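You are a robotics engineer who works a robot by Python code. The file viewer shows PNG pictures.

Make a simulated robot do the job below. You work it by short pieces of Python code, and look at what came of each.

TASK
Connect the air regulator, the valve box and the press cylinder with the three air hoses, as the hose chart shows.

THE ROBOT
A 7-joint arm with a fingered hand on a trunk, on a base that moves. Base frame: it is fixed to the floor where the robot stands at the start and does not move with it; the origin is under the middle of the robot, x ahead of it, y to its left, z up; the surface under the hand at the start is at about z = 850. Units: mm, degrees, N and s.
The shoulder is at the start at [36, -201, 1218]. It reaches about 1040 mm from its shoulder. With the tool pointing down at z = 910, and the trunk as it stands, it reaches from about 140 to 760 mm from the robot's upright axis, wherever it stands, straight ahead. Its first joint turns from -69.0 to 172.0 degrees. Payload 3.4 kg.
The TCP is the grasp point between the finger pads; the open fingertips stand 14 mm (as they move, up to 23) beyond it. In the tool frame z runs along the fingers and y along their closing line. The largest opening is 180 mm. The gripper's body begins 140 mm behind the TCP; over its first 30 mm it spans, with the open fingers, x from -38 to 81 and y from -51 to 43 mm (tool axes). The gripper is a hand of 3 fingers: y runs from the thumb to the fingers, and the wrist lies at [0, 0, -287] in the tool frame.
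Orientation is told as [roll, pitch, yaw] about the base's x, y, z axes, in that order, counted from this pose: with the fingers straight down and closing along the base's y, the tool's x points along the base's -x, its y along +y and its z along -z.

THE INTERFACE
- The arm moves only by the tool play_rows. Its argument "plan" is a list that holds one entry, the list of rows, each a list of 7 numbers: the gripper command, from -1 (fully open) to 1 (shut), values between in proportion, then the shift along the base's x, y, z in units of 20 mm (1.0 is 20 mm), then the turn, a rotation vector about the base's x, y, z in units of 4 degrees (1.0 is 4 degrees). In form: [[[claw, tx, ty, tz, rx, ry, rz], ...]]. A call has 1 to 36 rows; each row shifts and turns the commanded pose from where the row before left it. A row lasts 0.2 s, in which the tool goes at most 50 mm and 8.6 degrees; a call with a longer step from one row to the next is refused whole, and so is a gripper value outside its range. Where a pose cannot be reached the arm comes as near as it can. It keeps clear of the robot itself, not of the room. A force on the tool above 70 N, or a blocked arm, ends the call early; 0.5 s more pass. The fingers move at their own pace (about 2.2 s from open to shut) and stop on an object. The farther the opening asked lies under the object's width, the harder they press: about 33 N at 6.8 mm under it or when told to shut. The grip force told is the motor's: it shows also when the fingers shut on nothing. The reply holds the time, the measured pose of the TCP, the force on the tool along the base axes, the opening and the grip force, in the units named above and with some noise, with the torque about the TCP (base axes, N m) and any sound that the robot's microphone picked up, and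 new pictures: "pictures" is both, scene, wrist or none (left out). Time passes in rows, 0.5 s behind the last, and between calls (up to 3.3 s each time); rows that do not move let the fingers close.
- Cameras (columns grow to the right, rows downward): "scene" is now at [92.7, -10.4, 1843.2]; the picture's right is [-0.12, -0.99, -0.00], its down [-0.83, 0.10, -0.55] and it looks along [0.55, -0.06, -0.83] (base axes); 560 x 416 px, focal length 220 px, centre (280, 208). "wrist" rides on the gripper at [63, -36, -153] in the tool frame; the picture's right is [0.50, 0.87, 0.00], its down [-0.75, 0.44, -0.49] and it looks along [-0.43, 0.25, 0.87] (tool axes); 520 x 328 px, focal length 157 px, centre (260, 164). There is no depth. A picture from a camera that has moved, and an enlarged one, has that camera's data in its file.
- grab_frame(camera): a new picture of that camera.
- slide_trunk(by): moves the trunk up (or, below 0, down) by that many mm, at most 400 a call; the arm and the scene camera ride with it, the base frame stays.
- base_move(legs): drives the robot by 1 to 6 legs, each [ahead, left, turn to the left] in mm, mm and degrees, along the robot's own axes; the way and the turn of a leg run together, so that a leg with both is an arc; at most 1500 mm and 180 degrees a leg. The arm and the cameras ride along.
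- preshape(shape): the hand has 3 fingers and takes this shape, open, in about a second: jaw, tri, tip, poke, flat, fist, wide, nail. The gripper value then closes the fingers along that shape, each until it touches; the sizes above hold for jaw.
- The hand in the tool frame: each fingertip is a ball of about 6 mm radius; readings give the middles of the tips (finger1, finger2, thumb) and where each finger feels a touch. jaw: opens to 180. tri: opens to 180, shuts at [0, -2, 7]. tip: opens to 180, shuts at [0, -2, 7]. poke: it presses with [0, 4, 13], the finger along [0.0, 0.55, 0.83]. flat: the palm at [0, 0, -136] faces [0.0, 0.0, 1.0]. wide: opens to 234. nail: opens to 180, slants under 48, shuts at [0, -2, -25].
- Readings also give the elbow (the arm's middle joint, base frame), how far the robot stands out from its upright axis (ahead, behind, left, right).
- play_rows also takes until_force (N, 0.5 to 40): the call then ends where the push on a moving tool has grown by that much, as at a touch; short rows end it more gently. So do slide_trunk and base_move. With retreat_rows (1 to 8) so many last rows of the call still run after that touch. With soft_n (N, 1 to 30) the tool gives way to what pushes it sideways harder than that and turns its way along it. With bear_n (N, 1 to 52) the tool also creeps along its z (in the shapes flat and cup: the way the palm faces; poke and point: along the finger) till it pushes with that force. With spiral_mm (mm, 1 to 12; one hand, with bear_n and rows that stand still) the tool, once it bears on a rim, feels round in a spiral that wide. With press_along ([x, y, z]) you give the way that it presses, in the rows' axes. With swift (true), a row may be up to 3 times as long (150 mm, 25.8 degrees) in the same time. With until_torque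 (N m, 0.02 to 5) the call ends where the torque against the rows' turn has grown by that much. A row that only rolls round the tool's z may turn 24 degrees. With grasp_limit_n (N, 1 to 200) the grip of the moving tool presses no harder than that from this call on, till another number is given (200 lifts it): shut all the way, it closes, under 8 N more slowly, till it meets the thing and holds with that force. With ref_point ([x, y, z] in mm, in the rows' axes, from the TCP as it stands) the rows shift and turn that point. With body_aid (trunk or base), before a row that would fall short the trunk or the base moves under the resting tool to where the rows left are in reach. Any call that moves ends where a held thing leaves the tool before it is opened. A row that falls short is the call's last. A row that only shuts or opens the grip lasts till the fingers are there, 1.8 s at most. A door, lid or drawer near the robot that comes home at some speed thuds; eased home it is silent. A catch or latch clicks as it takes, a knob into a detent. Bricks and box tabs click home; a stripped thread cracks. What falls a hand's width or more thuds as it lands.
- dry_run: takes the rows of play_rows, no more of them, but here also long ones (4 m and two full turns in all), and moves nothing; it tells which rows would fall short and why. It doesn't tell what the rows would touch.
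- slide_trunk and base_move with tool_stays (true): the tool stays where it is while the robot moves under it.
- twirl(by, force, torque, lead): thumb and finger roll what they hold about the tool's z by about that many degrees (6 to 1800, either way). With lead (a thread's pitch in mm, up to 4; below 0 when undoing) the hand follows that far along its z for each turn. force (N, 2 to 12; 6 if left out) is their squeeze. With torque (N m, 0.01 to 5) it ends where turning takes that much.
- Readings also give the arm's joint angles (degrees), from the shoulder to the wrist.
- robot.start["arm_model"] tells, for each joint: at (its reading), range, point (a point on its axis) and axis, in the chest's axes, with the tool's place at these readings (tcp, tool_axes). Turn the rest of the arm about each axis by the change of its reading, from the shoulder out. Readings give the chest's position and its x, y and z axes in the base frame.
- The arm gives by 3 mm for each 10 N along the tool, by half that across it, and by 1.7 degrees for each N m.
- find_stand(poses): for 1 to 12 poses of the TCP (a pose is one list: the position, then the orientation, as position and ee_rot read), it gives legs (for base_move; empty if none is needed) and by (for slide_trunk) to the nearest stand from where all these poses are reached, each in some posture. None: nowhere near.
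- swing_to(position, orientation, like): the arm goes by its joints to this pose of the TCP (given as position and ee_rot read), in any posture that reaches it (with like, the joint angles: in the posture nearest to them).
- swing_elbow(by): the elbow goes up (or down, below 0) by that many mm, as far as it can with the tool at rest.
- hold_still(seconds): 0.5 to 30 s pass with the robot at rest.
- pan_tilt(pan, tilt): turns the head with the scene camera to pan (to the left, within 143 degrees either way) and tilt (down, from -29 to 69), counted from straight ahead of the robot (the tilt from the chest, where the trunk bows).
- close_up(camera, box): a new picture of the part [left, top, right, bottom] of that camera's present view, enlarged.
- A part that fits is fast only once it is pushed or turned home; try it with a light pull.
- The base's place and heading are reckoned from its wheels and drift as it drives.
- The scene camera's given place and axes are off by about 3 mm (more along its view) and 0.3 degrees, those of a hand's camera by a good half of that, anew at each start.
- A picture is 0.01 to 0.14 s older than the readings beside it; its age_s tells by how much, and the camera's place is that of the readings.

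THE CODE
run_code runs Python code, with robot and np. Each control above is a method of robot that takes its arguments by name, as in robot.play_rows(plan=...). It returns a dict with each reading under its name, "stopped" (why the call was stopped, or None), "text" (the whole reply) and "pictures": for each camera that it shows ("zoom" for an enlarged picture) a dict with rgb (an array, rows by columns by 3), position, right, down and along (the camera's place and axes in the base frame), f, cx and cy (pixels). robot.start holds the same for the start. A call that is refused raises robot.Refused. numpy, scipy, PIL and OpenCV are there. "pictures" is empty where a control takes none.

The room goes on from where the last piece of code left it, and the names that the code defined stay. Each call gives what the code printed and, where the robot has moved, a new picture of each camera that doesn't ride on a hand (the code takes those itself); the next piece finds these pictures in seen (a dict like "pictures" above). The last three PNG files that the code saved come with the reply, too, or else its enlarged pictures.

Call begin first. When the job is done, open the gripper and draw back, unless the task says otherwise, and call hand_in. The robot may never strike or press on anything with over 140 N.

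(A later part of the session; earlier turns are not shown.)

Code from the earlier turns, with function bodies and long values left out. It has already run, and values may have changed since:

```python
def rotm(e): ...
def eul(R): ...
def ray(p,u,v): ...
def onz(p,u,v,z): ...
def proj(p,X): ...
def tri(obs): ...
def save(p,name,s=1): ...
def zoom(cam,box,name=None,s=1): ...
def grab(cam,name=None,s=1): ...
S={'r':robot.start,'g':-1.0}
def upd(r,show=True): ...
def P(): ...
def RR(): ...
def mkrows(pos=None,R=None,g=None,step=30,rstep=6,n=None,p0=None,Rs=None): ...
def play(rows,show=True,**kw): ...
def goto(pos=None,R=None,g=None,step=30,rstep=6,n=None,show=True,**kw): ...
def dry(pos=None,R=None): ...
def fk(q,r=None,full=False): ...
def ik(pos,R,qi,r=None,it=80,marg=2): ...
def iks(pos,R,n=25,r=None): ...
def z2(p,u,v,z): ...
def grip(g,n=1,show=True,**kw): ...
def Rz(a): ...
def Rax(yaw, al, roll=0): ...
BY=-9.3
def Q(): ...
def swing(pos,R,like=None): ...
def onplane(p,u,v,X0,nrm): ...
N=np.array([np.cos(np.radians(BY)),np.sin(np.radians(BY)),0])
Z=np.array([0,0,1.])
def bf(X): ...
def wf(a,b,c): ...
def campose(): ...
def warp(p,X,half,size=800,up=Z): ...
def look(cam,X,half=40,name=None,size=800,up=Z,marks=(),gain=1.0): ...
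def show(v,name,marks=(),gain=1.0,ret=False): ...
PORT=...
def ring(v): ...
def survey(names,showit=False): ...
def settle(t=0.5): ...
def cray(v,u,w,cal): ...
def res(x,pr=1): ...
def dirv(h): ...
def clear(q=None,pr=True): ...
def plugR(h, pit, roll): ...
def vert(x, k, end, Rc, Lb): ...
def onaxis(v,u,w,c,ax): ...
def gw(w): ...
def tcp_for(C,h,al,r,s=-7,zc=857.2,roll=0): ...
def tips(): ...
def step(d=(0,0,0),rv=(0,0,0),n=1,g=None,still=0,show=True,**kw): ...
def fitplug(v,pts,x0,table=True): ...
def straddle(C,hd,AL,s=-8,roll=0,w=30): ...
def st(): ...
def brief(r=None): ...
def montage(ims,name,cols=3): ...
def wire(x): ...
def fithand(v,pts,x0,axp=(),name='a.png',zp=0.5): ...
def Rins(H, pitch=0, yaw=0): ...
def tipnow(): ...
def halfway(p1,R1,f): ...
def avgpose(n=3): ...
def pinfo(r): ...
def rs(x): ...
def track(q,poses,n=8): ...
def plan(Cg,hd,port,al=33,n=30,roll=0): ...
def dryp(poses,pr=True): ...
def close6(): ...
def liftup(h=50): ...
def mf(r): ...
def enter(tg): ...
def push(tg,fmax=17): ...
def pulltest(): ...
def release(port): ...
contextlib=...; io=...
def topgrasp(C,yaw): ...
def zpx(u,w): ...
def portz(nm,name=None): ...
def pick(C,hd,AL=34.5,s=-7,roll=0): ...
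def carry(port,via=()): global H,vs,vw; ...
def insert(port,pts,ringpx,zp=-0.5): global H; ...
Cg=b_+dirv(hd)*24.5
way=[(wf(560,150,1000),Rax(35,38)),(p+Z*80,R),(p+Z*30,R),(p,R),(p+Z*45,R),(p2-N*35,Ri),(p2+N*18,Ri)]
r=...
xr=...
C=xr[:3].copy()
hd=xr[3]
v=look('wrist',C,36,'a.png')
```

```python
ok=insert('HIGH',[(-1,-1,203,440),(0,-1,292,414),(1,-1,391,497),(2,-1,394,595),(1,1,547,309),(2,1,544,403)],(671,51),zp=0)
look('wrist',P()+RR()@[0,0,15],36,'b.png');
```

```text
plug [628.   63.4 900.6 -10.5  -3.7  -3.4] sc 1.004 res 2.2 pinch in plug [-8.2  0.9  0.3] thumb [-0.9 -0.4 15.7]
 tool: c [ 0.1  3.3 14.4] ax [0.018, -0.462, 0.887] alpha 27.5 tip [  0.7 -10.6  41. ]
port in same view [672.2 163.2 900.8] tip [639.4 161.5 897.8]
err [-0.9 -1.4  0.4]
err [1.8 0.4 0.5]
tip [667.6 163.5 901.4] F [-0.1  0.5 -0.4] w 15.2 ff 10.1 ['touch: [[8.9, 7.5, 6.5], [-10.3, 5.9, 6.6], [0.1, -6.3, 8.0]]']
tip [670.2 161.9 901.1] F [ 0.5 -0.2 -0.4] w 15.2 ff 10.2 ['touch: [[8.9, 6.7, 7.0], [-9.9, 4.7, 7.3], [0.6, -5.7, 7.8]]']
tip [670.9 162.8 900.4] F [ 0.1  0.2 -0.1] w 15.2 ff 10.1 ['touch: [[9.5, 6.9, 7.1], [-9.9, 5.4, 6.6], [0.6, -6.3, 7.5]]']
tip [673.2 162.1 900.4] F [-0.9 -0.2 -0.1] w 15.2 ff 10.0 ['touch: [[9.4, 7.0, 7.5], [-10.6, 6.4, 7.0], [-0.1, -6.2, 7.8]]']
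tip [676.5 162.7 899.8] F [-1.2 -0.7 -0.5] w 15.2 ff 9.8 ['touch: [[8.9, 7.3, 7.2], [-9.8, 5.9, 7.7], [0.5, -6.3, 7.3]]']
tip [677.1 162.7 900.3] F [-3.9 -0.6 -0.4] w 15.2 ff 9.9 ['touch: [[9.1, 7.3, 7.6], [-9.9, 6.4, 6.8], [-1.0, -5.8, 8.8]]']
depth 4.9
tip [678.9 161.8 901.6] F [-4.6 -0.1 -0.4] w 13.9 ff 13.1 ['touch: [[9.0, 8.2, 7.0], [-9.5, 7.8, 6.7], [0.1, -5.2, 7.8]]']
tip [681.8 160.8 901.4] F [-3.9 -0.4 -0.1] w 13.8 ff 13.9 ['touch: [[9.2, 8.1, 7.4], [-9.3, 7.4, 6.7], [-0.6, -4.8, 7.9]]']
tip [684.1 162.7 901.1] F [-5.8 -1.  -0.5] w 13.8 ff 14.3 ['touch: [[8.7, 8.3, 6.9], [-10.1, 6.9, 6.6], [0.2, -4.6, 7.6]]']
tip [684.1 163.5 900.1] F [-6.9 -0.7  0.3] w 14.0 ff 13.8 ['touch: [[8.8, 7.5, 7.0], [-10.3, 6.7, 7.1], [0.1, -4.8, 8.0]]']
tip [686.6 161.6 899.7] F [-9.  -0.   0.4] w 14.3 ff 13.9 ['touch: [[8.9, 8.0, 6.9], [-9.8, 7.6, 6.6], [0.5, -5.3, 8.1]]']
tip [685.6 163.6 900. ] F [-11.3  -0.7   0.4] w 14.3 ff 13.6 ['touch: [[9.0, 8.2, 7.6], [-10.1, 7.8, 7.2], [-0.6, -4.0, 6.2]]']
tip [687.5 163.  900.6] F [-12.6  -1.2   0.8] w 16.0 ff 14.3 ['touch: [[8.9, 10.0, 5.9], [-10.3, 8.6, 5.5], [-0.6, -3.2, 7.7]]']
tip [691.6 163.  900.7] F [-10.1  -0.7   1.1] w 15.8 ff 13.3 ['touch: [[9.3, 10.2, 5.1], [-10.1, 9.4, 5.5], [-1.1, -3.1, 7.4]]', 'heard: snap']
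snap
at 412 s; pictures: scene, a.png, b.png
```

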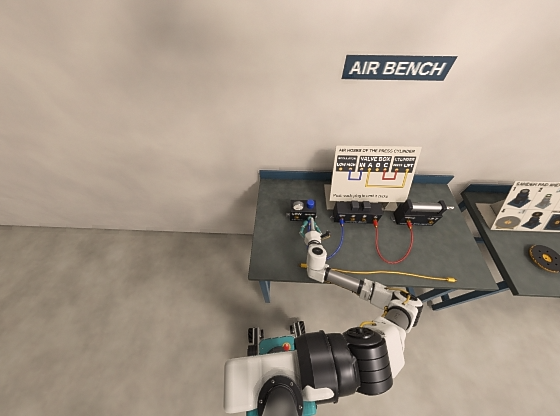

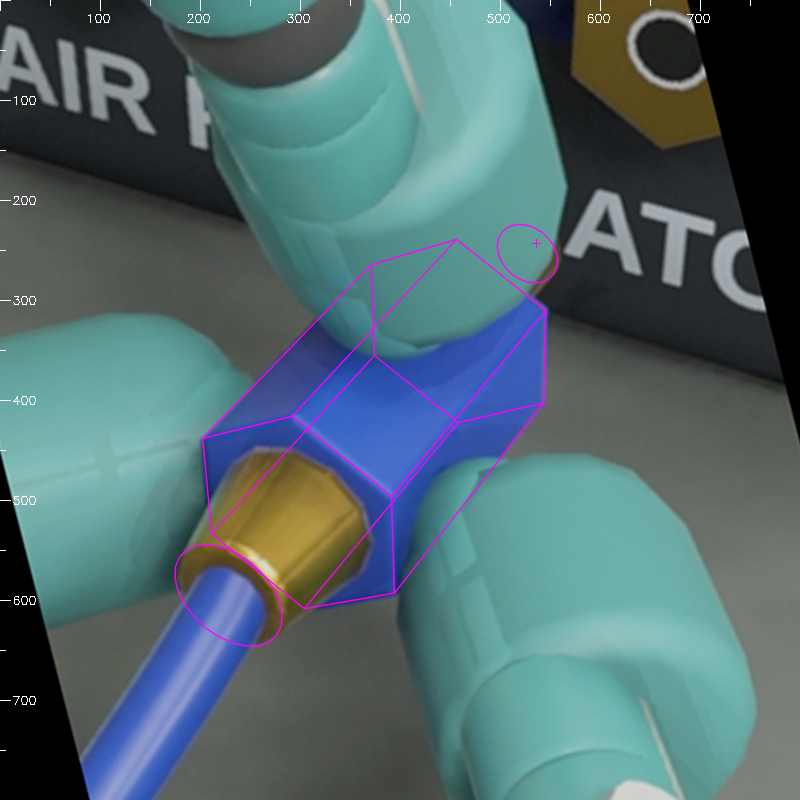

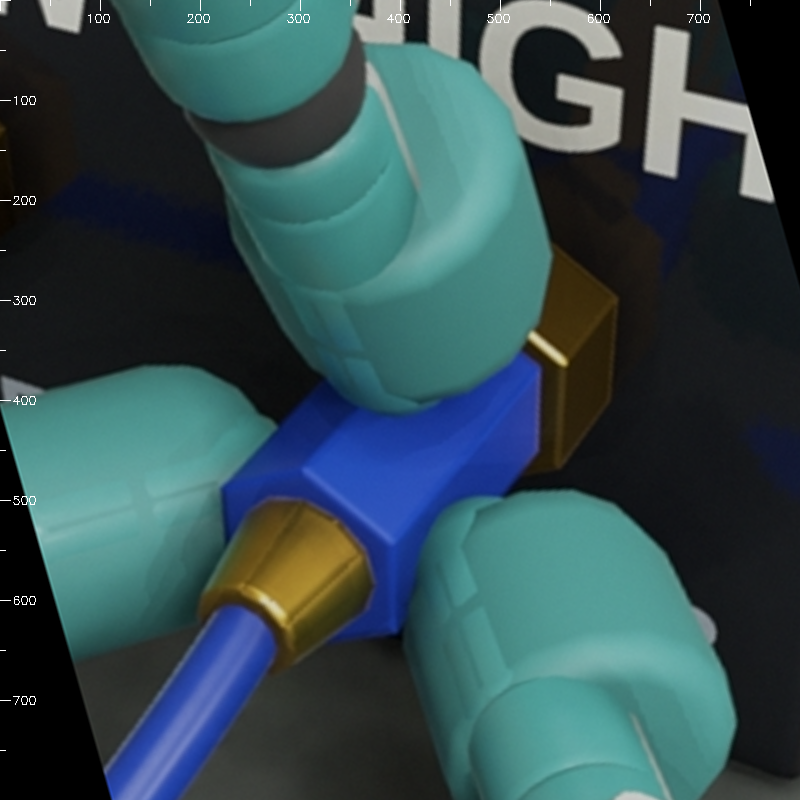

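```python
r=step(-N*5,n=3,still=1,show=False);pinfo(r)
pulltest()
vv=release('HIGH')
r=step(-N*15+Z*80,n=5,show=False);print(r['joint angles'])
way=[(wf(520,120,1000),Rax(45,38))]
if 'every' in dryp(way):
    r=goto(*way[0],step=25,rstep=5,show=False);print(r['stopped'],r['joint angles']);clear()
s=grab('scene');zs=zoom('scene',[270,195,470,305],'b.png',2)
```

```text
tip [690.2 161.1 900. ] F [-1.8 -0.5  0.3] w 16.0 ff 14.0 ['touch: [[9.1, 9.1, 5.9], [-10.1, 7.8, 6.0], [-1.7, -3.6, 6.7]]']
tip [689.7 161.1 900.3] F [ 1.7 -0.6 -0.7] w 15.9 ff 14.2 ['touch: [[8.9, 9.2, 6.1], [-10.4, 7.8, 6.9], [-0.9, -3.7, 7.2]]']
tip [689.  162.4 900.4] F [ 5.3 -0.  -0.6] w 15.9 ff 14.0 ['touch: [[9.0, 8.0, 6.5], [-10.5, 7.4, 6.1], [-1.4, -5.3, 8.8]]']
tip [688.7 163.  901. ] F [ 7.6  0.6 -1.8] w 14.7 ff 13.1 ['touch: [[9.5, 7.9, 6.4], [-9.3, 7.7, 5.8], [-1.0, -4.6, 7.2]]']
tip [662.9 162.  915.2] F [-0.4  0.2 -0.2] w 45.4 ff 0.1 []
[24.8, 53.9, -60.6, 130.2, -15.7, -75.8, -98.2]
every row is in reach
None [7.0, 92.9, -38.6, 133.7, 60.6, -13.4, -171.2]
wrist [ 368.9 -124.5 1179.1] offset dir [-0.8  0.6 -0.1] -66 lowest 1118 elbow [  78.8 -294.8 1328.1]
at 427 s; pictures: scene, a.png, b.png
```

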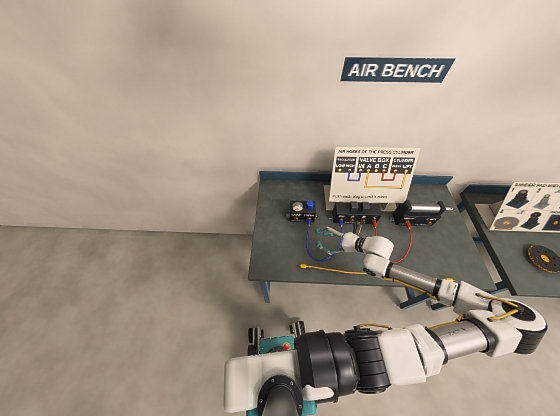

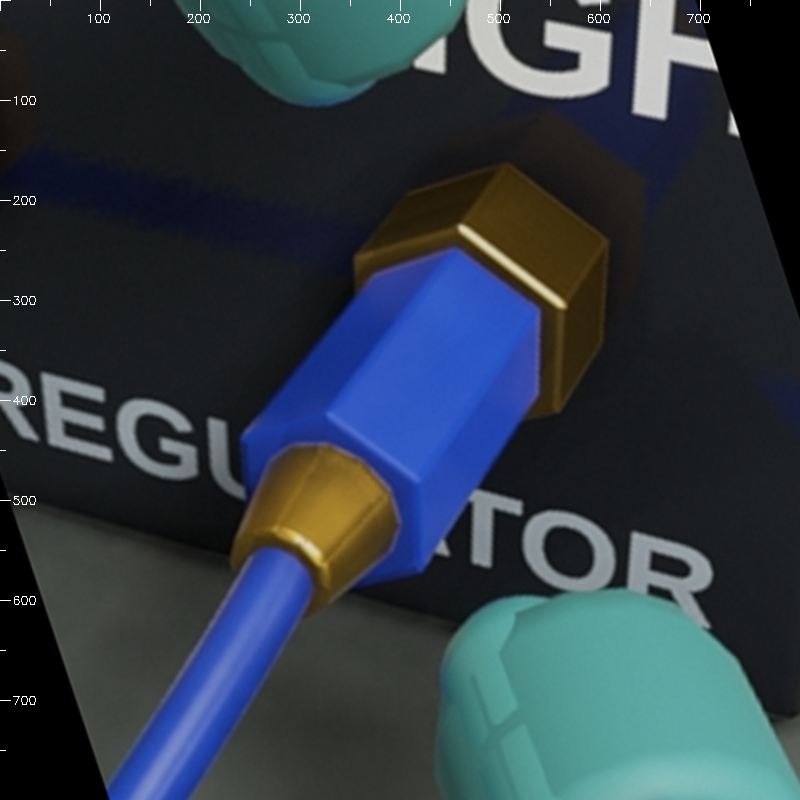

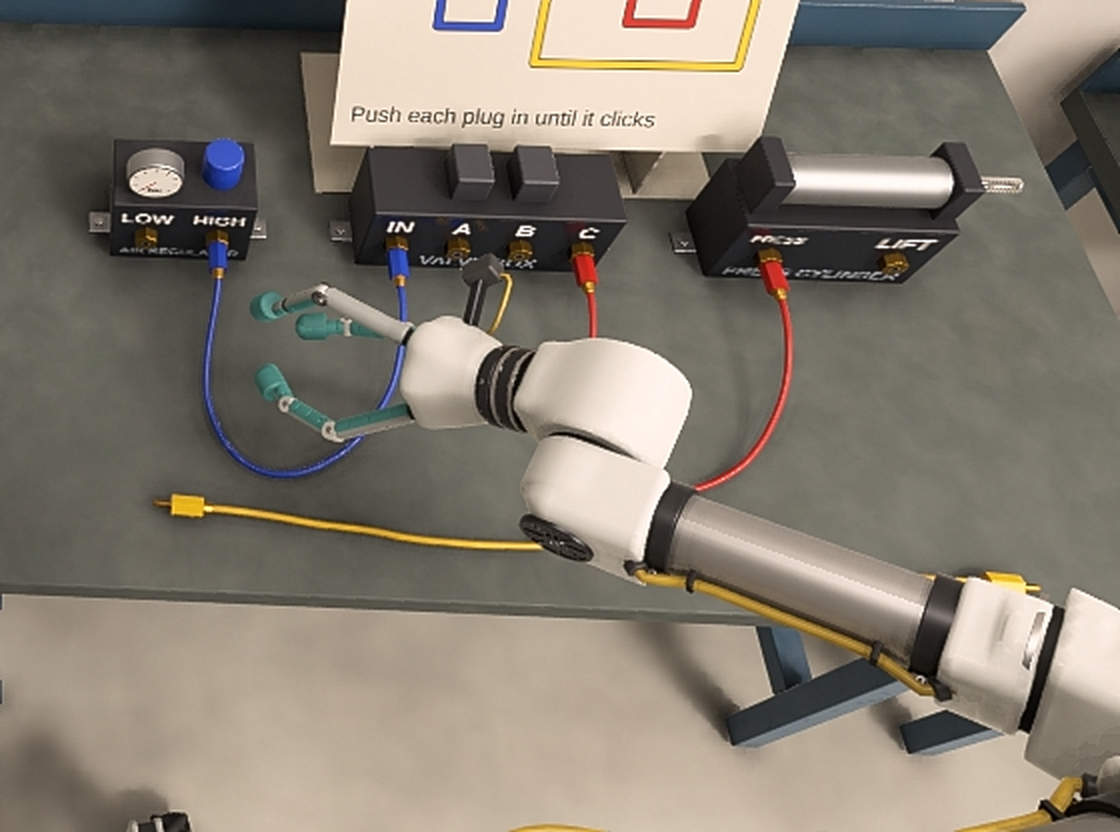

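```python
keep=S['r']
CYL=z2(zs,187,506,859.5);print(bf(CYL))
for dy,dx in ((-170,-25),(-120,-20)):
    rr=dict(keep);rr['chest position']=list(np.array(keep['chest position'])+[dx,dy,0]);S['r']=rr
    print('=== base shift',dx,dy)
    for nm,Cg,h,port in [('yelL',CYL,BY+85,'A'),('yelR',wf(530,-570,859),BY-70,'LIFT')]:
        f=io.StringIO()
        with contextlib.redirect_stdout(f): plan(Cg,h,port,n=20)
        print(nm);print('\n'.join(f.getvalue().split('\n')[:3]))
    for pos,yaw in ((np.array([295,-578,865.]),-103),(wf(530,-540,870),-70),(np.array([295,-578,1100.]),-103)):
        o=iks(pos,rotm([0,0,yaw]),20)
        print(pos,[(round(a[0]),a[1]) for a in o[:2]])
S['r']=keep
```

```text
[421.2 191.6 859.5]
=== base shift -25 -170
yelL
2 [  63.8   58.3 -114.8  120.1   39.2   -2.9 -169.8] -> [   5.8   44.7  -38.1  113.1  -17.7  -56.  -108.8] elbow [ 226.5 -392.  1212.6] low 962
2 [  -2.3  -12.3    8.3  121.    46.6 -104.6  111.8] -> [  3.1 -18.8  13.1 115.   -7.7 -53.3 166. ] elbow [ 46.7  -0.1 950. ] low 959
2 [   0.7  -20.5   14.5  120.1   39.9 -111.   105.1] -> [  3.1 -18.8  13.1 115.   -7.7 -53.3 166. ] elbow [ 65.9  49.5 965.2] low 959
yelR
22 [  61.9   78.8 -113.1   94.8   16.8  -72.9  -41.2] -> [  69.2   87.5 -105.4   71.9 -141.6   -9.8   57.8] elbow [ 114.2 -451.3 1265.4] low 927
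15 [ -5.7  62.4 -21.6  91.3  -0.4 -78.  -68.8] -> [-22.6  66.    1.8  72.4 -35.4   9.1 -75.8] elbow [  39.  -413.9 1134.9] low 912
11 [ 94.2  14.8 135.9  95.7  21.6 -26.9  49.2] -> [ 92.9  32.8 131.4  71.4 -41.8 -69.9  55.3] elbow [ 397.7 -201.3 1328.9] low 959
[ 295. -578.  865.] [(46, array([ 29.4, 100.6, -67. ,  97.3,  95.8, -52. ,   9.6])), (45, array([  72. ,   99.9, -101.9,   97.3,   89. ,  -59.9,   10.1]))]
[ 435.8 -618.6  870. ] [(47, array([ 71. ,  77.8, -93.2,  66.1,  95.1, -68.1, -32.8])), (43, array([ 56.2,  77.4, -73.6,  66.1,  90.1, -71.6, -32.7]))]
[ 295. -578. 1100.] [(41, array([118.3,  17.6,  96.2, 101.9,  65.9,  70.9,  78.7])), (27, array([ 59.3, 109.6, -60. , 102.7,  99.6, -88.3,   8.3]))]
=== base shift -20 -120
yelL
24 [ 29.2  61.8 -70.2 102.8 -56.8  27.4 -85.6] -> [ 41.   67.7 -86.3 111.7 -19.6 -53.3 -73. ] elbow [ 144.5 -354.  1148.7] low 910
4 [  -3.8    6.6   13.2  102.  -115.8   93.2  -80.9] -> [   4.8  -14.5   38.3  111.5 -159.5   55.7  -40.2] elbow [ 39.6 -78.8 944.6] low 910
2 [ -4.5   1.7   7.2 121.8  59.4 -98.4 117.1] -> [  7.  -18.6  22.3 115.5   0.2 -56.9 156.5] elbow [ 35.6 -43.2 941.7] low 959
yelR
25 [ -4.   41.    6.   81.5 -15.9 -68.6 -95.9] -> [ -20.4   73.7   -9.9   73.3   23.6    7.1 -124.9] elbow [  44.8 -283.1 1036.6] low 910
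23 [ 73.4   4.9 111.4  76.9 -41.8 -12.8 140.7] -> [ 44.7  19.6  77.8  72.1  17.5 -80.5 106. ] elbow [ 397.   -93.8 1205.5] low 960
19 [   1.9   29.    18.4   79.7  -25.6  -64.2 -109.7] -> [ -21.9   76.4   -8.9   78.4   53.8    3.5 -152.6] elbow [  74.6 -223.5  996. ] low 912
[ 295. -578.  865.] [(49, array([ 30.8,  98. , -66.9,  86.6, 100.6, -54.7,  -0.4])), (44, array([ -6.4, 102.6, -38.9,  85.9, 110.9, -46.9,  -3.5]))]
[ 435.8 -618.6  870. ] [(46, array([ 73.8,  71.8, -98.1,  48.3, 102.1, -68.9, -45.7])), (38, array([ 50.4,  70.2, -57.7,  48.4,  84.1, -77.2, -45.2]))]
[ 295. -578. 1100.] [(46, array([124.1,  26.2,  98.8,  90.9,  57.9,  67.6,  84.4])), (45, array([124.6,  26.4,  99. ,  90.7,  57.3,  67.2,  84.7]))]
at 427 s; pictures: none, as the robot has not moved
```

```python
way=[(wf(520,100,1110),Rax(45,55))]
if 'every' in dryp(way):
    r=goto(*way[0],step=25,rstep=5,show=False);print(r['stopped'],r['joint angles']);clear()
r=upd(robot.base_move(legs=[[-18,-120,0]]));print(r['robot x, y, heading'])
r=swing([320,-560,1090],rotm([0,0,-103]),[60,105,-62,98,100,-87,5]);clear()
```

```text
every row is in reach
None [-15.3, 146.8, -23.0, 133.8, 49.6, 15.6, -128.0]
wrist [ 409.5  -98.8 1345.5] offset dir [-0.9 -0.  -0.5] -66 lowest 1254 elbow [ 169.2 -130.9 1621.6]
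t 431.0 stop None pos [509.0, -76.5, 1115.5] rot [-34.1, 0.7, 135.2] F [-0.1, 1.0, 0.7] T [-0.11, 0.03, 0.0] w 45.4 ff 0.1 q [-14.9, 147.4, -21.2, 135.1, 50.1, 13.8, -127.4]
[21.0, 183.6, -0.3]
t 434.6 stop None pos [320.2, -550.9, 1096.0] rot [0.0, -0.3, -102.8] F [-0.2, 1.0, -0.1] T [0.05, 0.01, -0.01] w 45.4 ff 0.1 q [56.0, 105.1, -57.2, 93.1, 98.3, -88.9, 2.9]
wrist [ 316.3 -546.9 1384.9] offset dir [ 0.2  1.  -0. ] -66 lowest 1336 elbow [ -16.6 -388.8 1385.9]
at 435 s; pictures: scene
```

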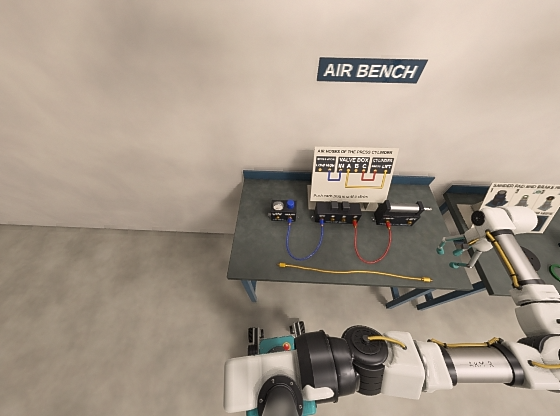

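```python
settle(1.0);print(P())
Cy=np.array([293,-578,859.5]);hy=-103
way=[(Cy+Z*60+[-10,10,0],rotm([0,0,hy])),(Cy+Z*5,rotm([0,0,hy])),(wf(530,-535,875),rotm([0,0,-70]))]
if 'every' in dryp(way):
    r=goto(*way[0],g=gw(65),step=25,show=False);settle();print(r['stopped'],r['joint angles']);clear()
    v=look('wrist',Cy,40,'a.png',up=dirv(hy),marks=[Cy])
```

```text
[ 320.  -559.8 1090.5]
every row is in reach
None [49.3, 105.0, -76.9, 94.4, 98.4, -62.2, 1.6]
wrist [ 278.  -566.7 1207.7] offset dir [0.2 1.  0. ] -66 lowest 1160 elbow [ -11.6 -404.1 1367.7]
at 438 s; pictures: scene, a.png
```

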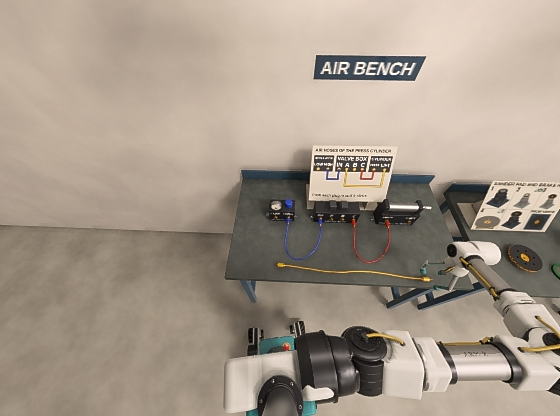

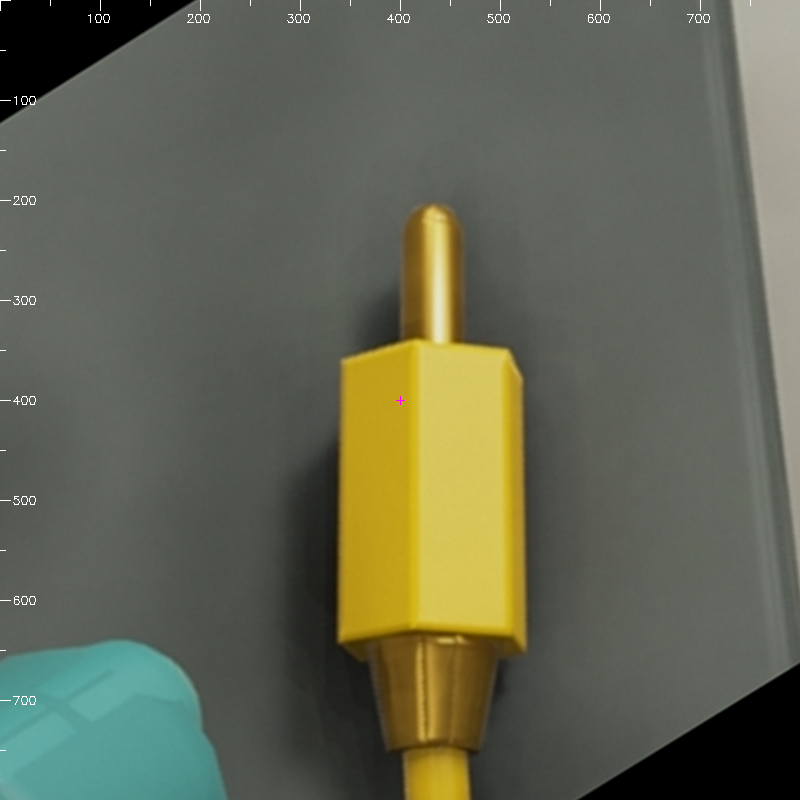

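```python
xr=fitplug(v,[(-1,1,342,362),(0,1,416,339),(1,1,508,349),(-1,-1,339,640),(0,-1,415,627),(1,-1,511,636),(2,-1,526,652)],np.r_[Cy,hy,0,0])
C=xr[:3].copy();hd=xr[3]
topgrasp(C,hd)
v=look('wrist',C,40,'a.png',up=dirv(hd))
```

```text
plug [ 292.2 -566.4  859.5 -103.4    1.     0.9] res 3.7
t 443.9 P [ 383.  -513.8  864.8] w 42.3 ff 0.1 tips [[24.2, 14.0, 8.3], [-24.9, 14.2, 7.4], [0.7, -28.6, 6.7]] ['touch: [[23.3, 16.0, 13.9], [-24.5, 14.6, 14.9], -]'] stopped in row 6: the force on the tool changed by as much as was asked; the commanded pose now lies on the row's line, as far along as the tool got
t 446.2 P [ 383.4 -513.3  865. ] w 20.3 ff 4.8 tips [[10.9, 8.0, 6.9], [-11.5, 7.2, 7.4], [-0.5, -16.7, 7.3]] ['mean force: [0.06, 0.01, 0.49]', 'touch: [[10.2, 3.6, 6.1], [-9.2, 5.0, 5.9], [0.1, -12.9, 6.0]]']
at 446 s; pictures: scene, a.png
```

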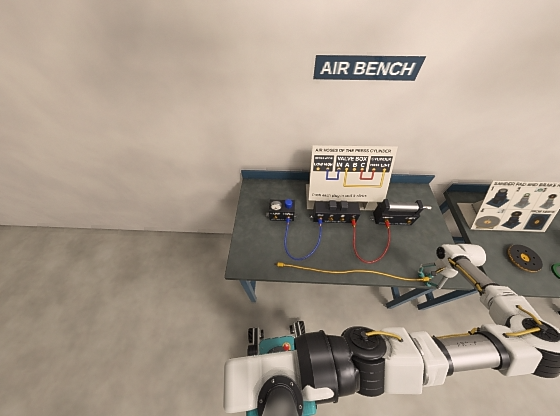

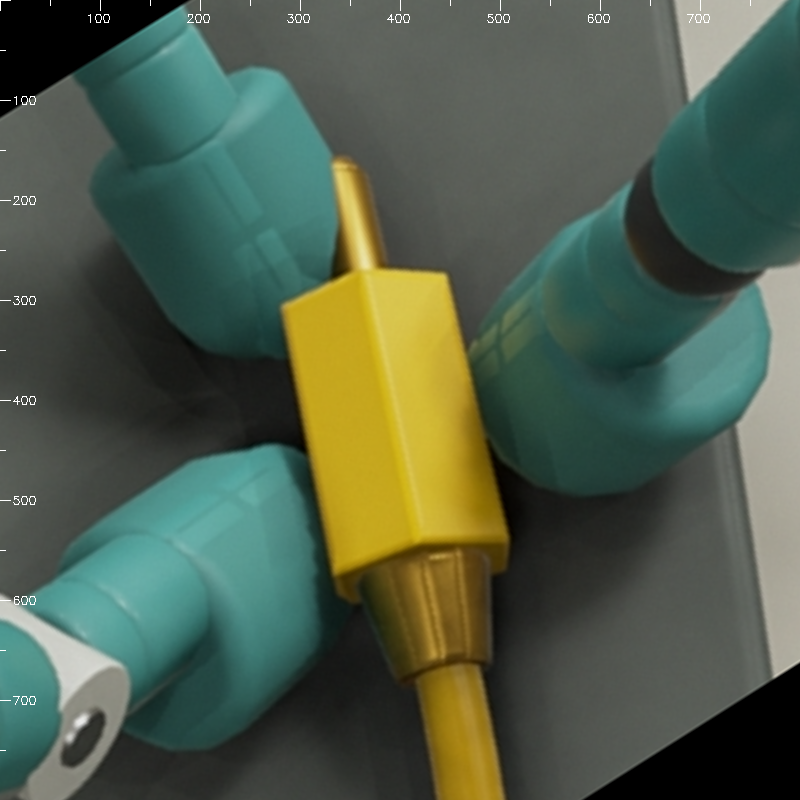

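```python
r=step(Z*10,n=4,still=1,show=False);brief()
if not r['stopped']:
    r=goto(wf(495,-510,875),rotm([0,0,-88]),step=8,rstep=3,show=False);brief()
s=grab('scene');zs=zoom('scene',[250,190,450,300],'b.png',2)
```

```text
t 447.4 P [ 383.  -513.8  875.2] w 19.5 ff 5.9 tips [[11.3, 7.3, 6.6], [-11.2, 5.5, 7.3], [0.4, -18.0, 6.2]] ['touch: [[11.0, 3.4, 5.8], [-9.2, 2.8, 5.8], [1.0, -14.1, 6.2]]'] 
t 451.2 P [ 494.4 -510.8  875.6] w 20.4 ff 5.7 tips [[12.4, 6.6, 7.6], [-10.8, 6.0, 6.0], [0.0, -17.5, 6.6]] ['touch: [[11.4, 3.0, 6.8], [-9.7, 3.1, 4.9], [0.8, -14.3, 5.7]]']
at 451 s; pictures: scene, b.png
```

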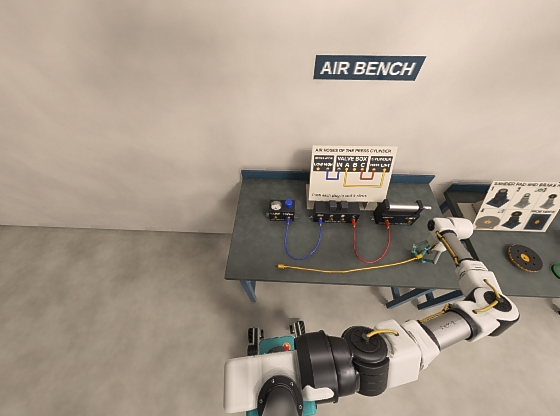

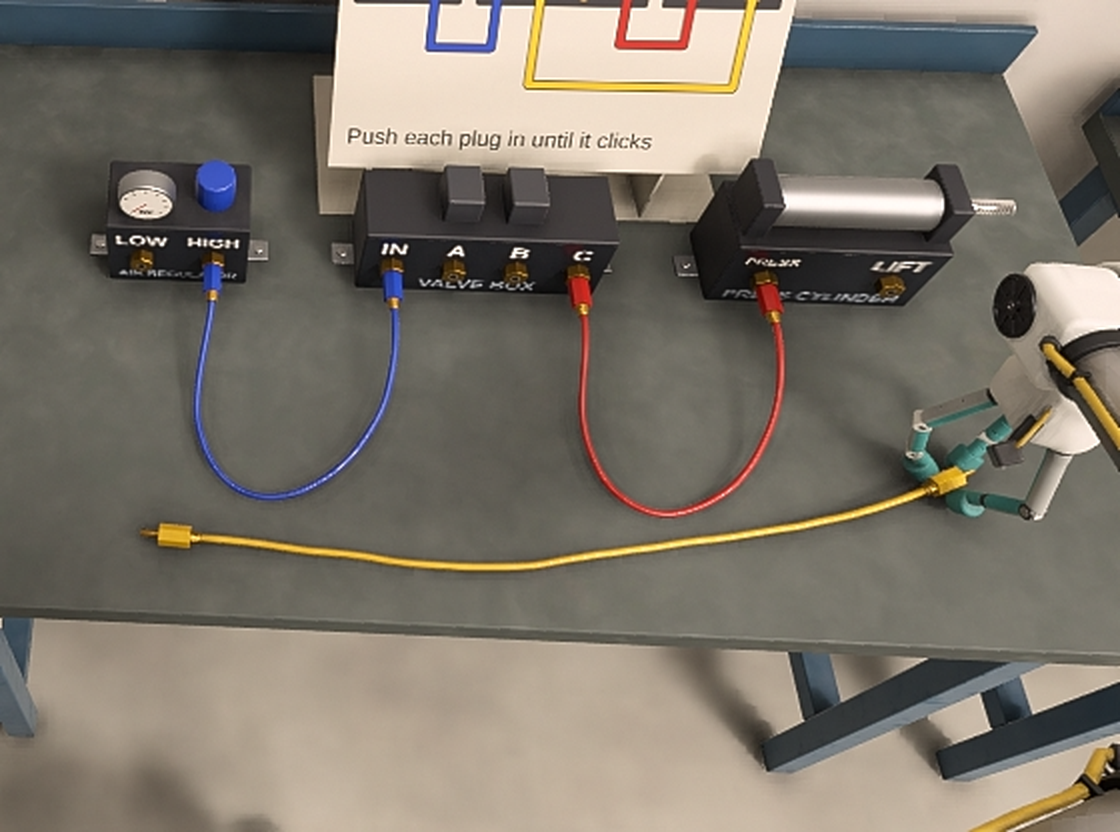

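```python
r=goto(wf(512,-510,874),rotm([0,0,-88]),step=6,rstep=3,show=False);brief()
r=goto(wf(512,-510,866),step=3,show=False);r=step(still=1,show=False);brief()
r=grip(gw(32),2,show=False);r=grip(gw(55),2,show=False)
r=step(Z*60,n=5,still=2,show=False);brief()
r=goto(wf(480,-480,1080),show=False);print(r['joint angles'])
s=grab('scene');zs=zoom('scene',[250,190,450,300],'b.png',2)
a_=z2(zs,141,534,859.5);b_=z2(zs,201,538,859.5);hd=np.degrees(np.arctan2(*(a_-b_)[1::-1]));Cg=b_+dirv(hd)*24.5;print(bf(Cg),hd)
p,R=tcp_for(Cg,hd,34.5,21)
res_=plan(Cg,hd,'A',n=30)
for a_ in iks(p+Z*200,Rax(hd,40),25)[:8]: print('   ',round(a_[0]),a_[1],a_[2])
```

```text
t 452.4 P [ 512.  -508.2  873.5] w 20.4 ff 6.0 tips [[12.4, 6.6, 7.6], [-10.8, 6.0, 6.0], [0.0, -17.5, 6.6]] ['touch: [[11.0, 2.7, 5.8], [-10.2, 2.9, 5.2], [1.0, -13.7, 5.5]]'] 
t 454.4 P [ 511.2 -511.8  866. ] w 20.8 ff 5.8 tips [[12.4, 6.6, 7.6], [-10.8, 6.0, 6.0], [0.0, -17.5, 6.6]] ['mean force: [0.01, -0.46, -0.25]', 'touch: [[10.8, 1.7, 6.1], [-10.4, 2.4, 4.9], [0.5, -13.2, 6.0]]'] 
t 458.5 P [ 510.3 -512.7  926. ] w 56.8 ff 0.0 tips [[28.6, 16.4, 6.5], [-30.1, 16.9, 7.1], [-0.1, -34.0, 7.0]] ['mean force: [0.33, 0.11, 0.27]'] 
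[63.6, 92.1, -56.4, 85.9, 90.0, -96.8, -8.7]
[413.7 187.5 859.5] 78.97695153156263
22 [  54.5   65.3 -103.4  106.8  -29.6   20.3 -108.1] -> [  7.9  57.8 -43.  113.3 -15.8 -51.1 -97.6] elbow [ 184.3 -362.5 1200.8] low 911
5 [ -5.1  12.7   2.2 122.4  67.9 -92.1 120.6] -> [  5.9 -15.8  19.9 116.4   0.1 -57.8 160.1] elbow [  32.9 -109.4  942.8] low 959
4 [ -5.   11.6   2.9 122.4  67.3 -93.3 120.2] -> [  6.4 -16.5  20.6 116.5   0.2 -58.  159.1] elbow [  33.6 -102.3  941.3] low 959
3 [  80.9   61.6 -136.4  117.1   24.7   11.4 -156.2] -> [  -0.4   47.4  -28.4  113.8  -13.2  -50.5 -113.2] elbow [ 231.4 -354.5 1261.3] low 944
2 [  2.5  45.7 -24.8 100.9 -83.3  56.1 -75.4] -> [  -3.8   13.    18.2  112.9 -162.    52.3   -3.8] elbow [  75.  -290.4 1041.1] low 911
2 [ 13.3  56.4 -45.1 101.5 -70.4  42.5 -79.5] -> [  -3.8   13.    18.2  112.9 -162.    52.3   -3.8] elbow [ 109.2 -332.9 1097.1] low 910
    25 [ 18.1  39.   -7.6 119.4 -94.   87.6 -40.1] [ 158.1 -263.7 1040.6]
    25 [ 23.5  53.4 -21.6 119.4 -85.9  71.6 -40.1] [ 156.8 -327.2 1110.1]
    24 [ 36.4  65.  -41.8 119.6 -77.7  57.4 -42.6] [ 161.8 -365.3 1184.4]
    24 [ 52.6  70.4 -62.5 120.  -71.6  48.8 -45.7] [ 167.7 -378.9 1233.6]
    24 [ 73.2  72.7 -87.2 120.5 -65.2  41.5 -49.8] [ 174.1 -384.3 1276.4]
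    13 [-53.  116.1  25.4 125.3 -30.3  21.1 -80.1] [ 198.5 -366.7 1402.9]
    12 [-54.  115.6  26.8 125.  -32.1  21.7 -78.5] [ 197.8 -367.9 1399.2]
    3 [ 129.7   64.9 -142.6  140.6  111.5  -20.2  150.6] [ 191.7 -367.3 1412.7]
at 460 s; pictures: scene, b.png
```

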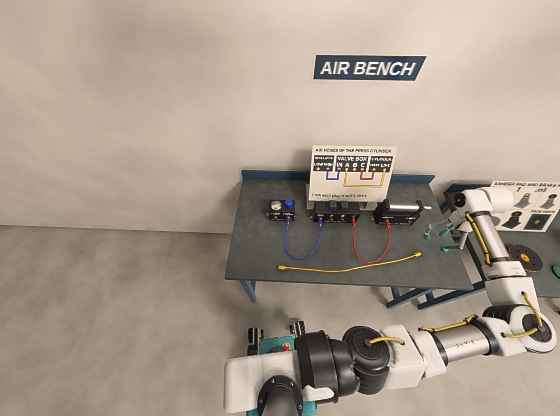

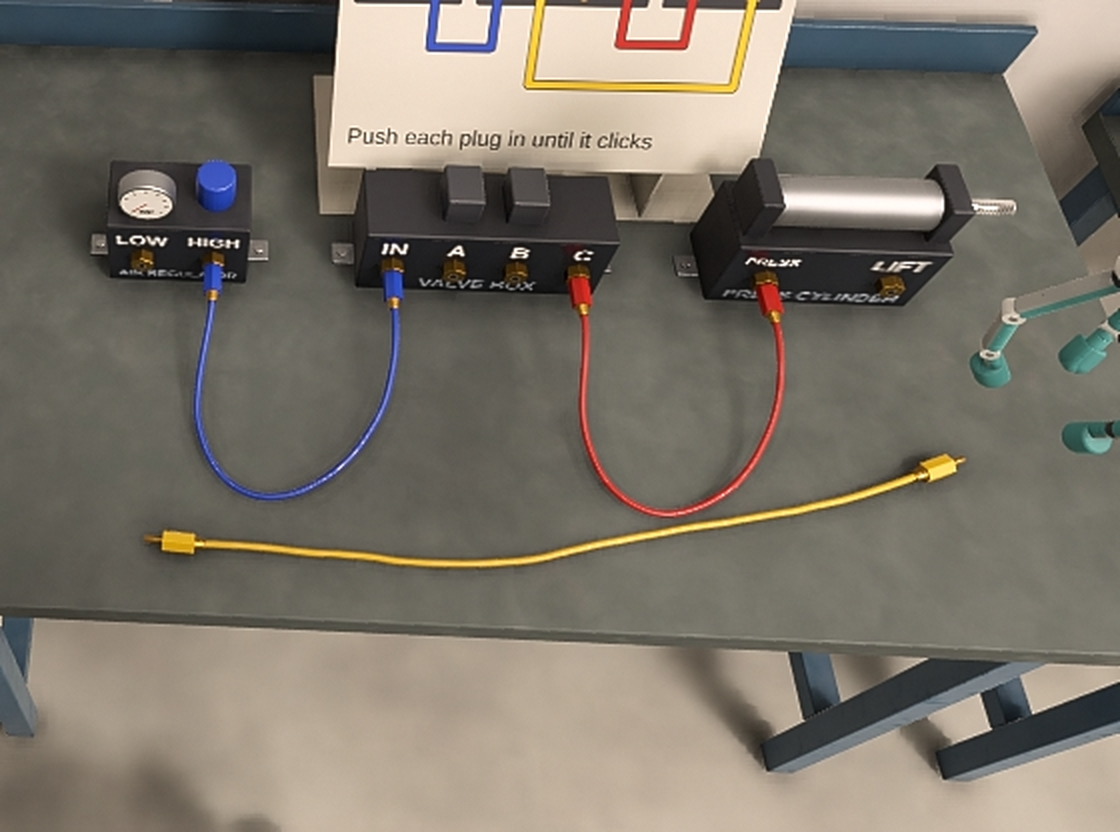

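```python
r=swing(p+Z*230,Rax(hd,40),[58,72,-66,121,-70,47,-45]);settle(1.0);clear()
Ri=Rax(BY,31);p2=PORT['A']-Ri@np.array([0,-11.5,38.])
way=[(p+Z*90,R),(p+Z*30,R),(p,R),(p+Z*60,R),(p2-N*35+Z*20,Ri),(p2+N*18,Ri)]
t=dryp(way)
if 'every' in t:
    for p_,R_ in way[:2]:
        r=goto(p_,R_,g=gw(55),step=25,rstep=5,show=False);print(r['stopped'],r['joint angles']);clear()
    settle()
    v=look('wrist',Cg,40,'a.png',marks=[Cg])
```

```text
t 465.2 stop None pos [438.2, 111.7, 1100.4] rot [-50.0, 0.0, 168.9] F [0.0, 0.7, -0.5] T [0.0, 0.0, -0.01] w 56.9 ff 0.0 q [58.7, 72.0, -64.7, 121.9, -69.4, 49.8, -43.2]
wrist [ 390.  -104.  1287.3] offset dir [ 0.6 -0.6 -0.5] -66 lowest 1191 elbow [ 168.  -381.9 1253.6]
every row is in reach
None [38.2, 69.1, -68.0, 113.3, -63.7, 35.1, -69.7]
wrist [ 388.2 -119.6 1124.6] offset dir [ 0.2 -0.6 -0.8] -66 lowest 1012 elbow [ 146.5 -373.5 1195.7]
None [31.5, 65.4, -67.8, 107.4, -61.0, 32.2, -79.4]
wrist [ 387.5 -121.4 1063. ] offset dir [ 0.1 -0.6 -0.8] -66 lowest 948 elbow [ 142.9 -361.8 1164.8]
at 470 s; pictures: scene, a.png
```

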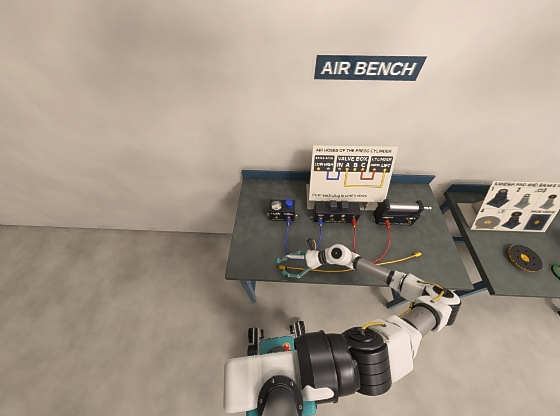

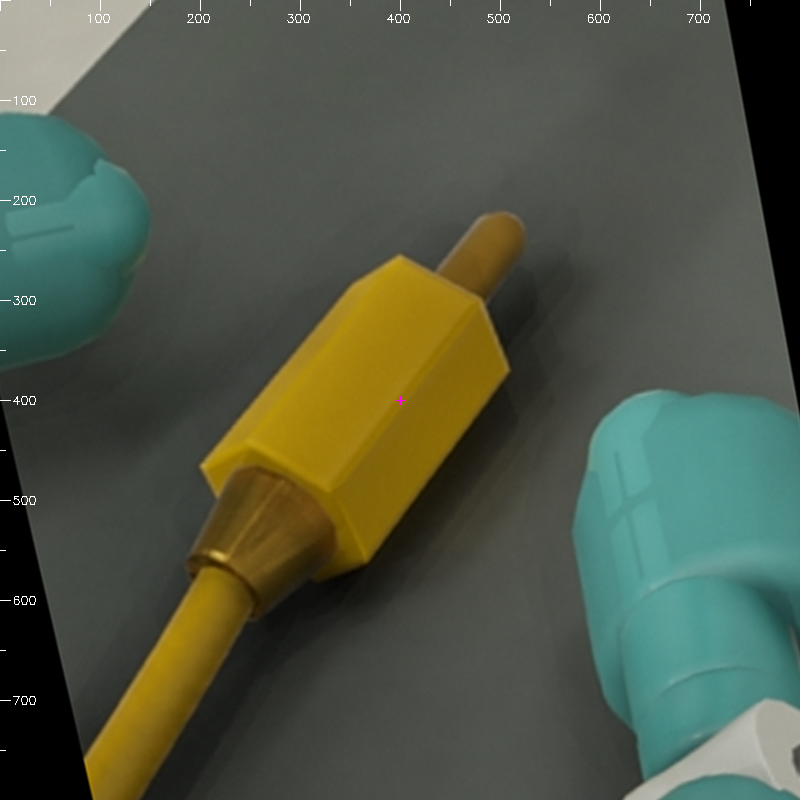

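```python
for nm,u,w_ in (('LOW',142,262),('A',454,273),('B',516,275),('LIFT',890,290)): print(nm,bf(z2(zs,u,w_,900.3)),bf(PORT[nm]))
xr=fitplug(v,[(-1,1,353,284),(0,1,401,256),(1,1,482,300),(2,1,509,370),(-1,-1,201,467),(0,-1,247,441),(1,-1,331,491),(2,-1,365,565)],np.r_[Cg,hd,0,-20])
C=xr[:3].copy();hd=xr[3]
pick(C,hd);print(Q())
close6()
v=look('wrist',C,36,'a.png')
```

```text
LOW [675.8 228.8 900.3] [672.  233.  900.6]
A [674.3 -78.4 900.3] [672.5 -72.8 899.9]
B [ 674.2 -138.9  900.3] [ 672.5 -132.8  899.9]
LIFT [ 670.3 -499.3  900.3] [ 672.5 -492.8  899.9]
plug [435.4 114.8 859.5  76.6   0.7 -22.2] res 1.9
touch [[-6.3, -20.0, -1.7], [-6.3, 16.8, -1.6], [10.7, -1.5, 23.7]] ['touch: [[24.4, 17.9, 7.5], [-25.2, 19.3, 7.3], -]']
t 479.0 P [411.3 175.1 866.8] w 24.0 ff 0.0 tips [[14.5, 7.8, 7.2], [-15.3, 8.5, 6.8], [-0.2, -18.5, 6.6]] ['mean force: [-0.26, -0.42, 1.81]', 'touch: [[22.5, 16.3, 7.7], [-22.8, 16.3, 6.9], -]'] 
[[-7.0, -15.2, -3.2], [-7.7, 14.6, -3.5], [7.3, -0.6, 18.9]]
[ 27.3  64.3 -67.5 105.4 -60.1  28.8 -82.7]
t 480.3 P [411.5 177.2 866.3] w 16.5 ff 6.7 tips [[13.3, 7.0, 6.4], [-12.7, 6.5, 7.1], [0.3, -12.1, 5.8]] ['mean force: [0.05, 0.06, 1.38]', 'touch: [[8.9, 6.0, 7.3], [-8.2, 5.9, 6.6], [-0.9, -8.2, 9.0]]'] 
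[[-5.1, -14.0, -2.6], [-4.2, 11.9, -2.6], [5.2, -1.1, 13.5]]
at 481 s; pictures: scene, a.png
```

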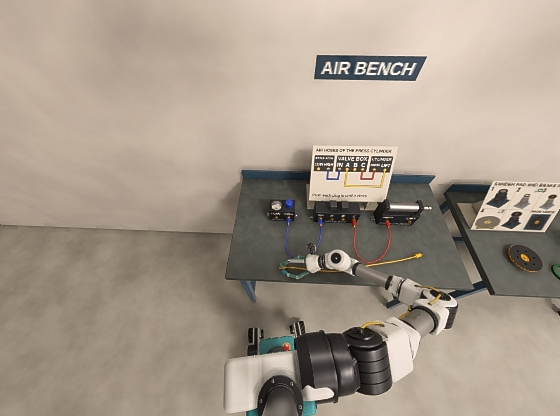

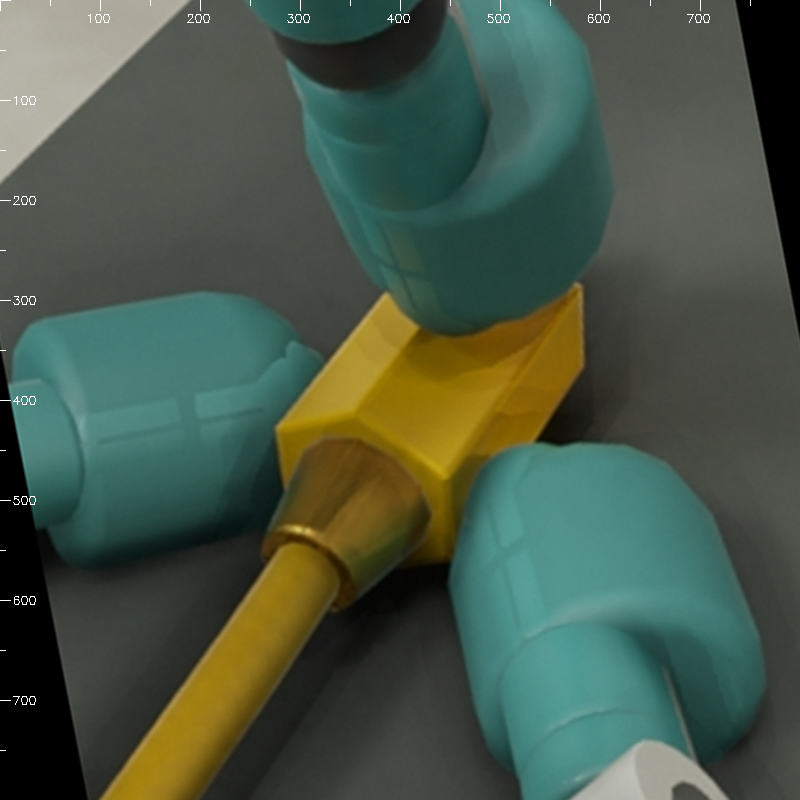

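```python
PORT['A']=wf(673.5,-76,899.8);PORT['B']=wf(673.5,-136,899.8);PORT['LIFT']=wf(671.5,-496,899.8)
carry('A',via=[(wf(440,150,938),Rax(BY+75,33)),(wf(530,10,940),Rax(BY+32,32)),(wf(580,-76,935),Rax(BY,31.3))])
portz('B')
```

```text
t 482.3 P [411.3 177.3 878.6] w 16.5 ff 6.4 tips [[13.3, 7.0, 6.4], [-13.7, 6.8, 7.1], [-0.1, -11.0, 5.4]] ['touch: [[8.7, 7.3, 6.9], [-9.1, 6.0, 7.1], [0.8, -6.7, 9.0]]'] 
t 484.7 P [412.2 176.4 917.3] w 15.7 ff 10.0 tips [[12.8, 8.0, 7.1], [-13.2, 8.6, 6.5], [-0.1, -9.4, 5.9]] ['touch: [[10.4, 7.4, 5.9], [-10.3, 7.1, 7.3], [0.5, -5.5, 8.3]]'] 
every row is in reach
t 486.3 P [438.9 150.  938.9] w 15.5 ff 10.1 tips [[12.8, 8.0, 7.1], [-13.2, 8.6, 6.5], [-0.3, -9.3, 6.1]] ['touch: [[9.3, 7.9, 7.0], [-10.7, 6.6, 7.0], [0.1, -6.8, 8.0]]'] 
wrist [ 355.3 -141.1 1096.6] offset dir [ 0.1 -0.6 -0.8] -66 lowest 983 elbow [ 115.  -383.7 1203.1]
t 490.3 P [529.8   9.8 939.7] w 14.6 ff 10.4 tips [[12.8, 8.0, 7.1], [-13.2, 8.6, 6.5], [-0.3, -9.3, 6.1]] ['touch: [[8.2, 8.6, 6.7], [-10.0, 6.7, 7.2], [0.2, -5.9, 9.9]]'] 
wrist [ 296.8 -171.1 1092.4] offset dir [-0.3 -0.5 -0.8] -66 lowest 978 elbow [  85.1 -404.2 1265.3]
t 493.2 P [580.7 -76.1 934.4] w 14.6 ff 9.8 tips [[12.8, 8.0, 7.1], [-13.2, 8.6, 6.5], [-0.3, -9.3, 6.1]] ['touch: [[9.1, 8.1, 6.9], [-10.6, 7.6, 7.2], [-0.3, -5.7, 8.9]]'] 
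wrist [ 316.5 -128.2 1086.1] offset dir [-0.5 -0.2 -0.8] -66 lowest 971 elbow [ 117.4 -391.8 1231.1]
t 494.7 P [600.6 -75.7 913.9] w 14.5 ff 10.5 tips [[12.8, 8.0, 7.1], [-13.2, 8.6, 6.5], [-0.3, -9.3, 6.1]] ['touch: [[9.0, 8.0, 6.3], [-10.0, 6.5, 6.9], [0.1, -6.3, 8.8]]'] 
wrist [ 335.2 -131.7 1065.8] offset dir [-0.5 -0.3 -0.8] -66 lowest 952 elbow [ 131.5 -384.4 1223.1]
t 496.4 P [600.3 -75.3 909.1] w 14.5 ff 9.7 tips [[12.8, 8.0, 7.1], [-13.2, 8.6, 6.5], [-0.3, -9.3, 6.1]] ['mean force: [-0.16, 0.51, -0.45]', 'touch: [[9.7, 8.7, 7.7], [-10.0, 7.2, 6.5], [-0.5, -5.9, 8.1]]'] 
A on z=899.8 [670.8 -75.9 899.8] on n [673.5 -75.  898. ]
B on z=899.8 [ 670.5 -136.2  899.8] on n [ 673.5 -136.1  897.8]
at 500 s; pictures: scene, a.png, b.png
```

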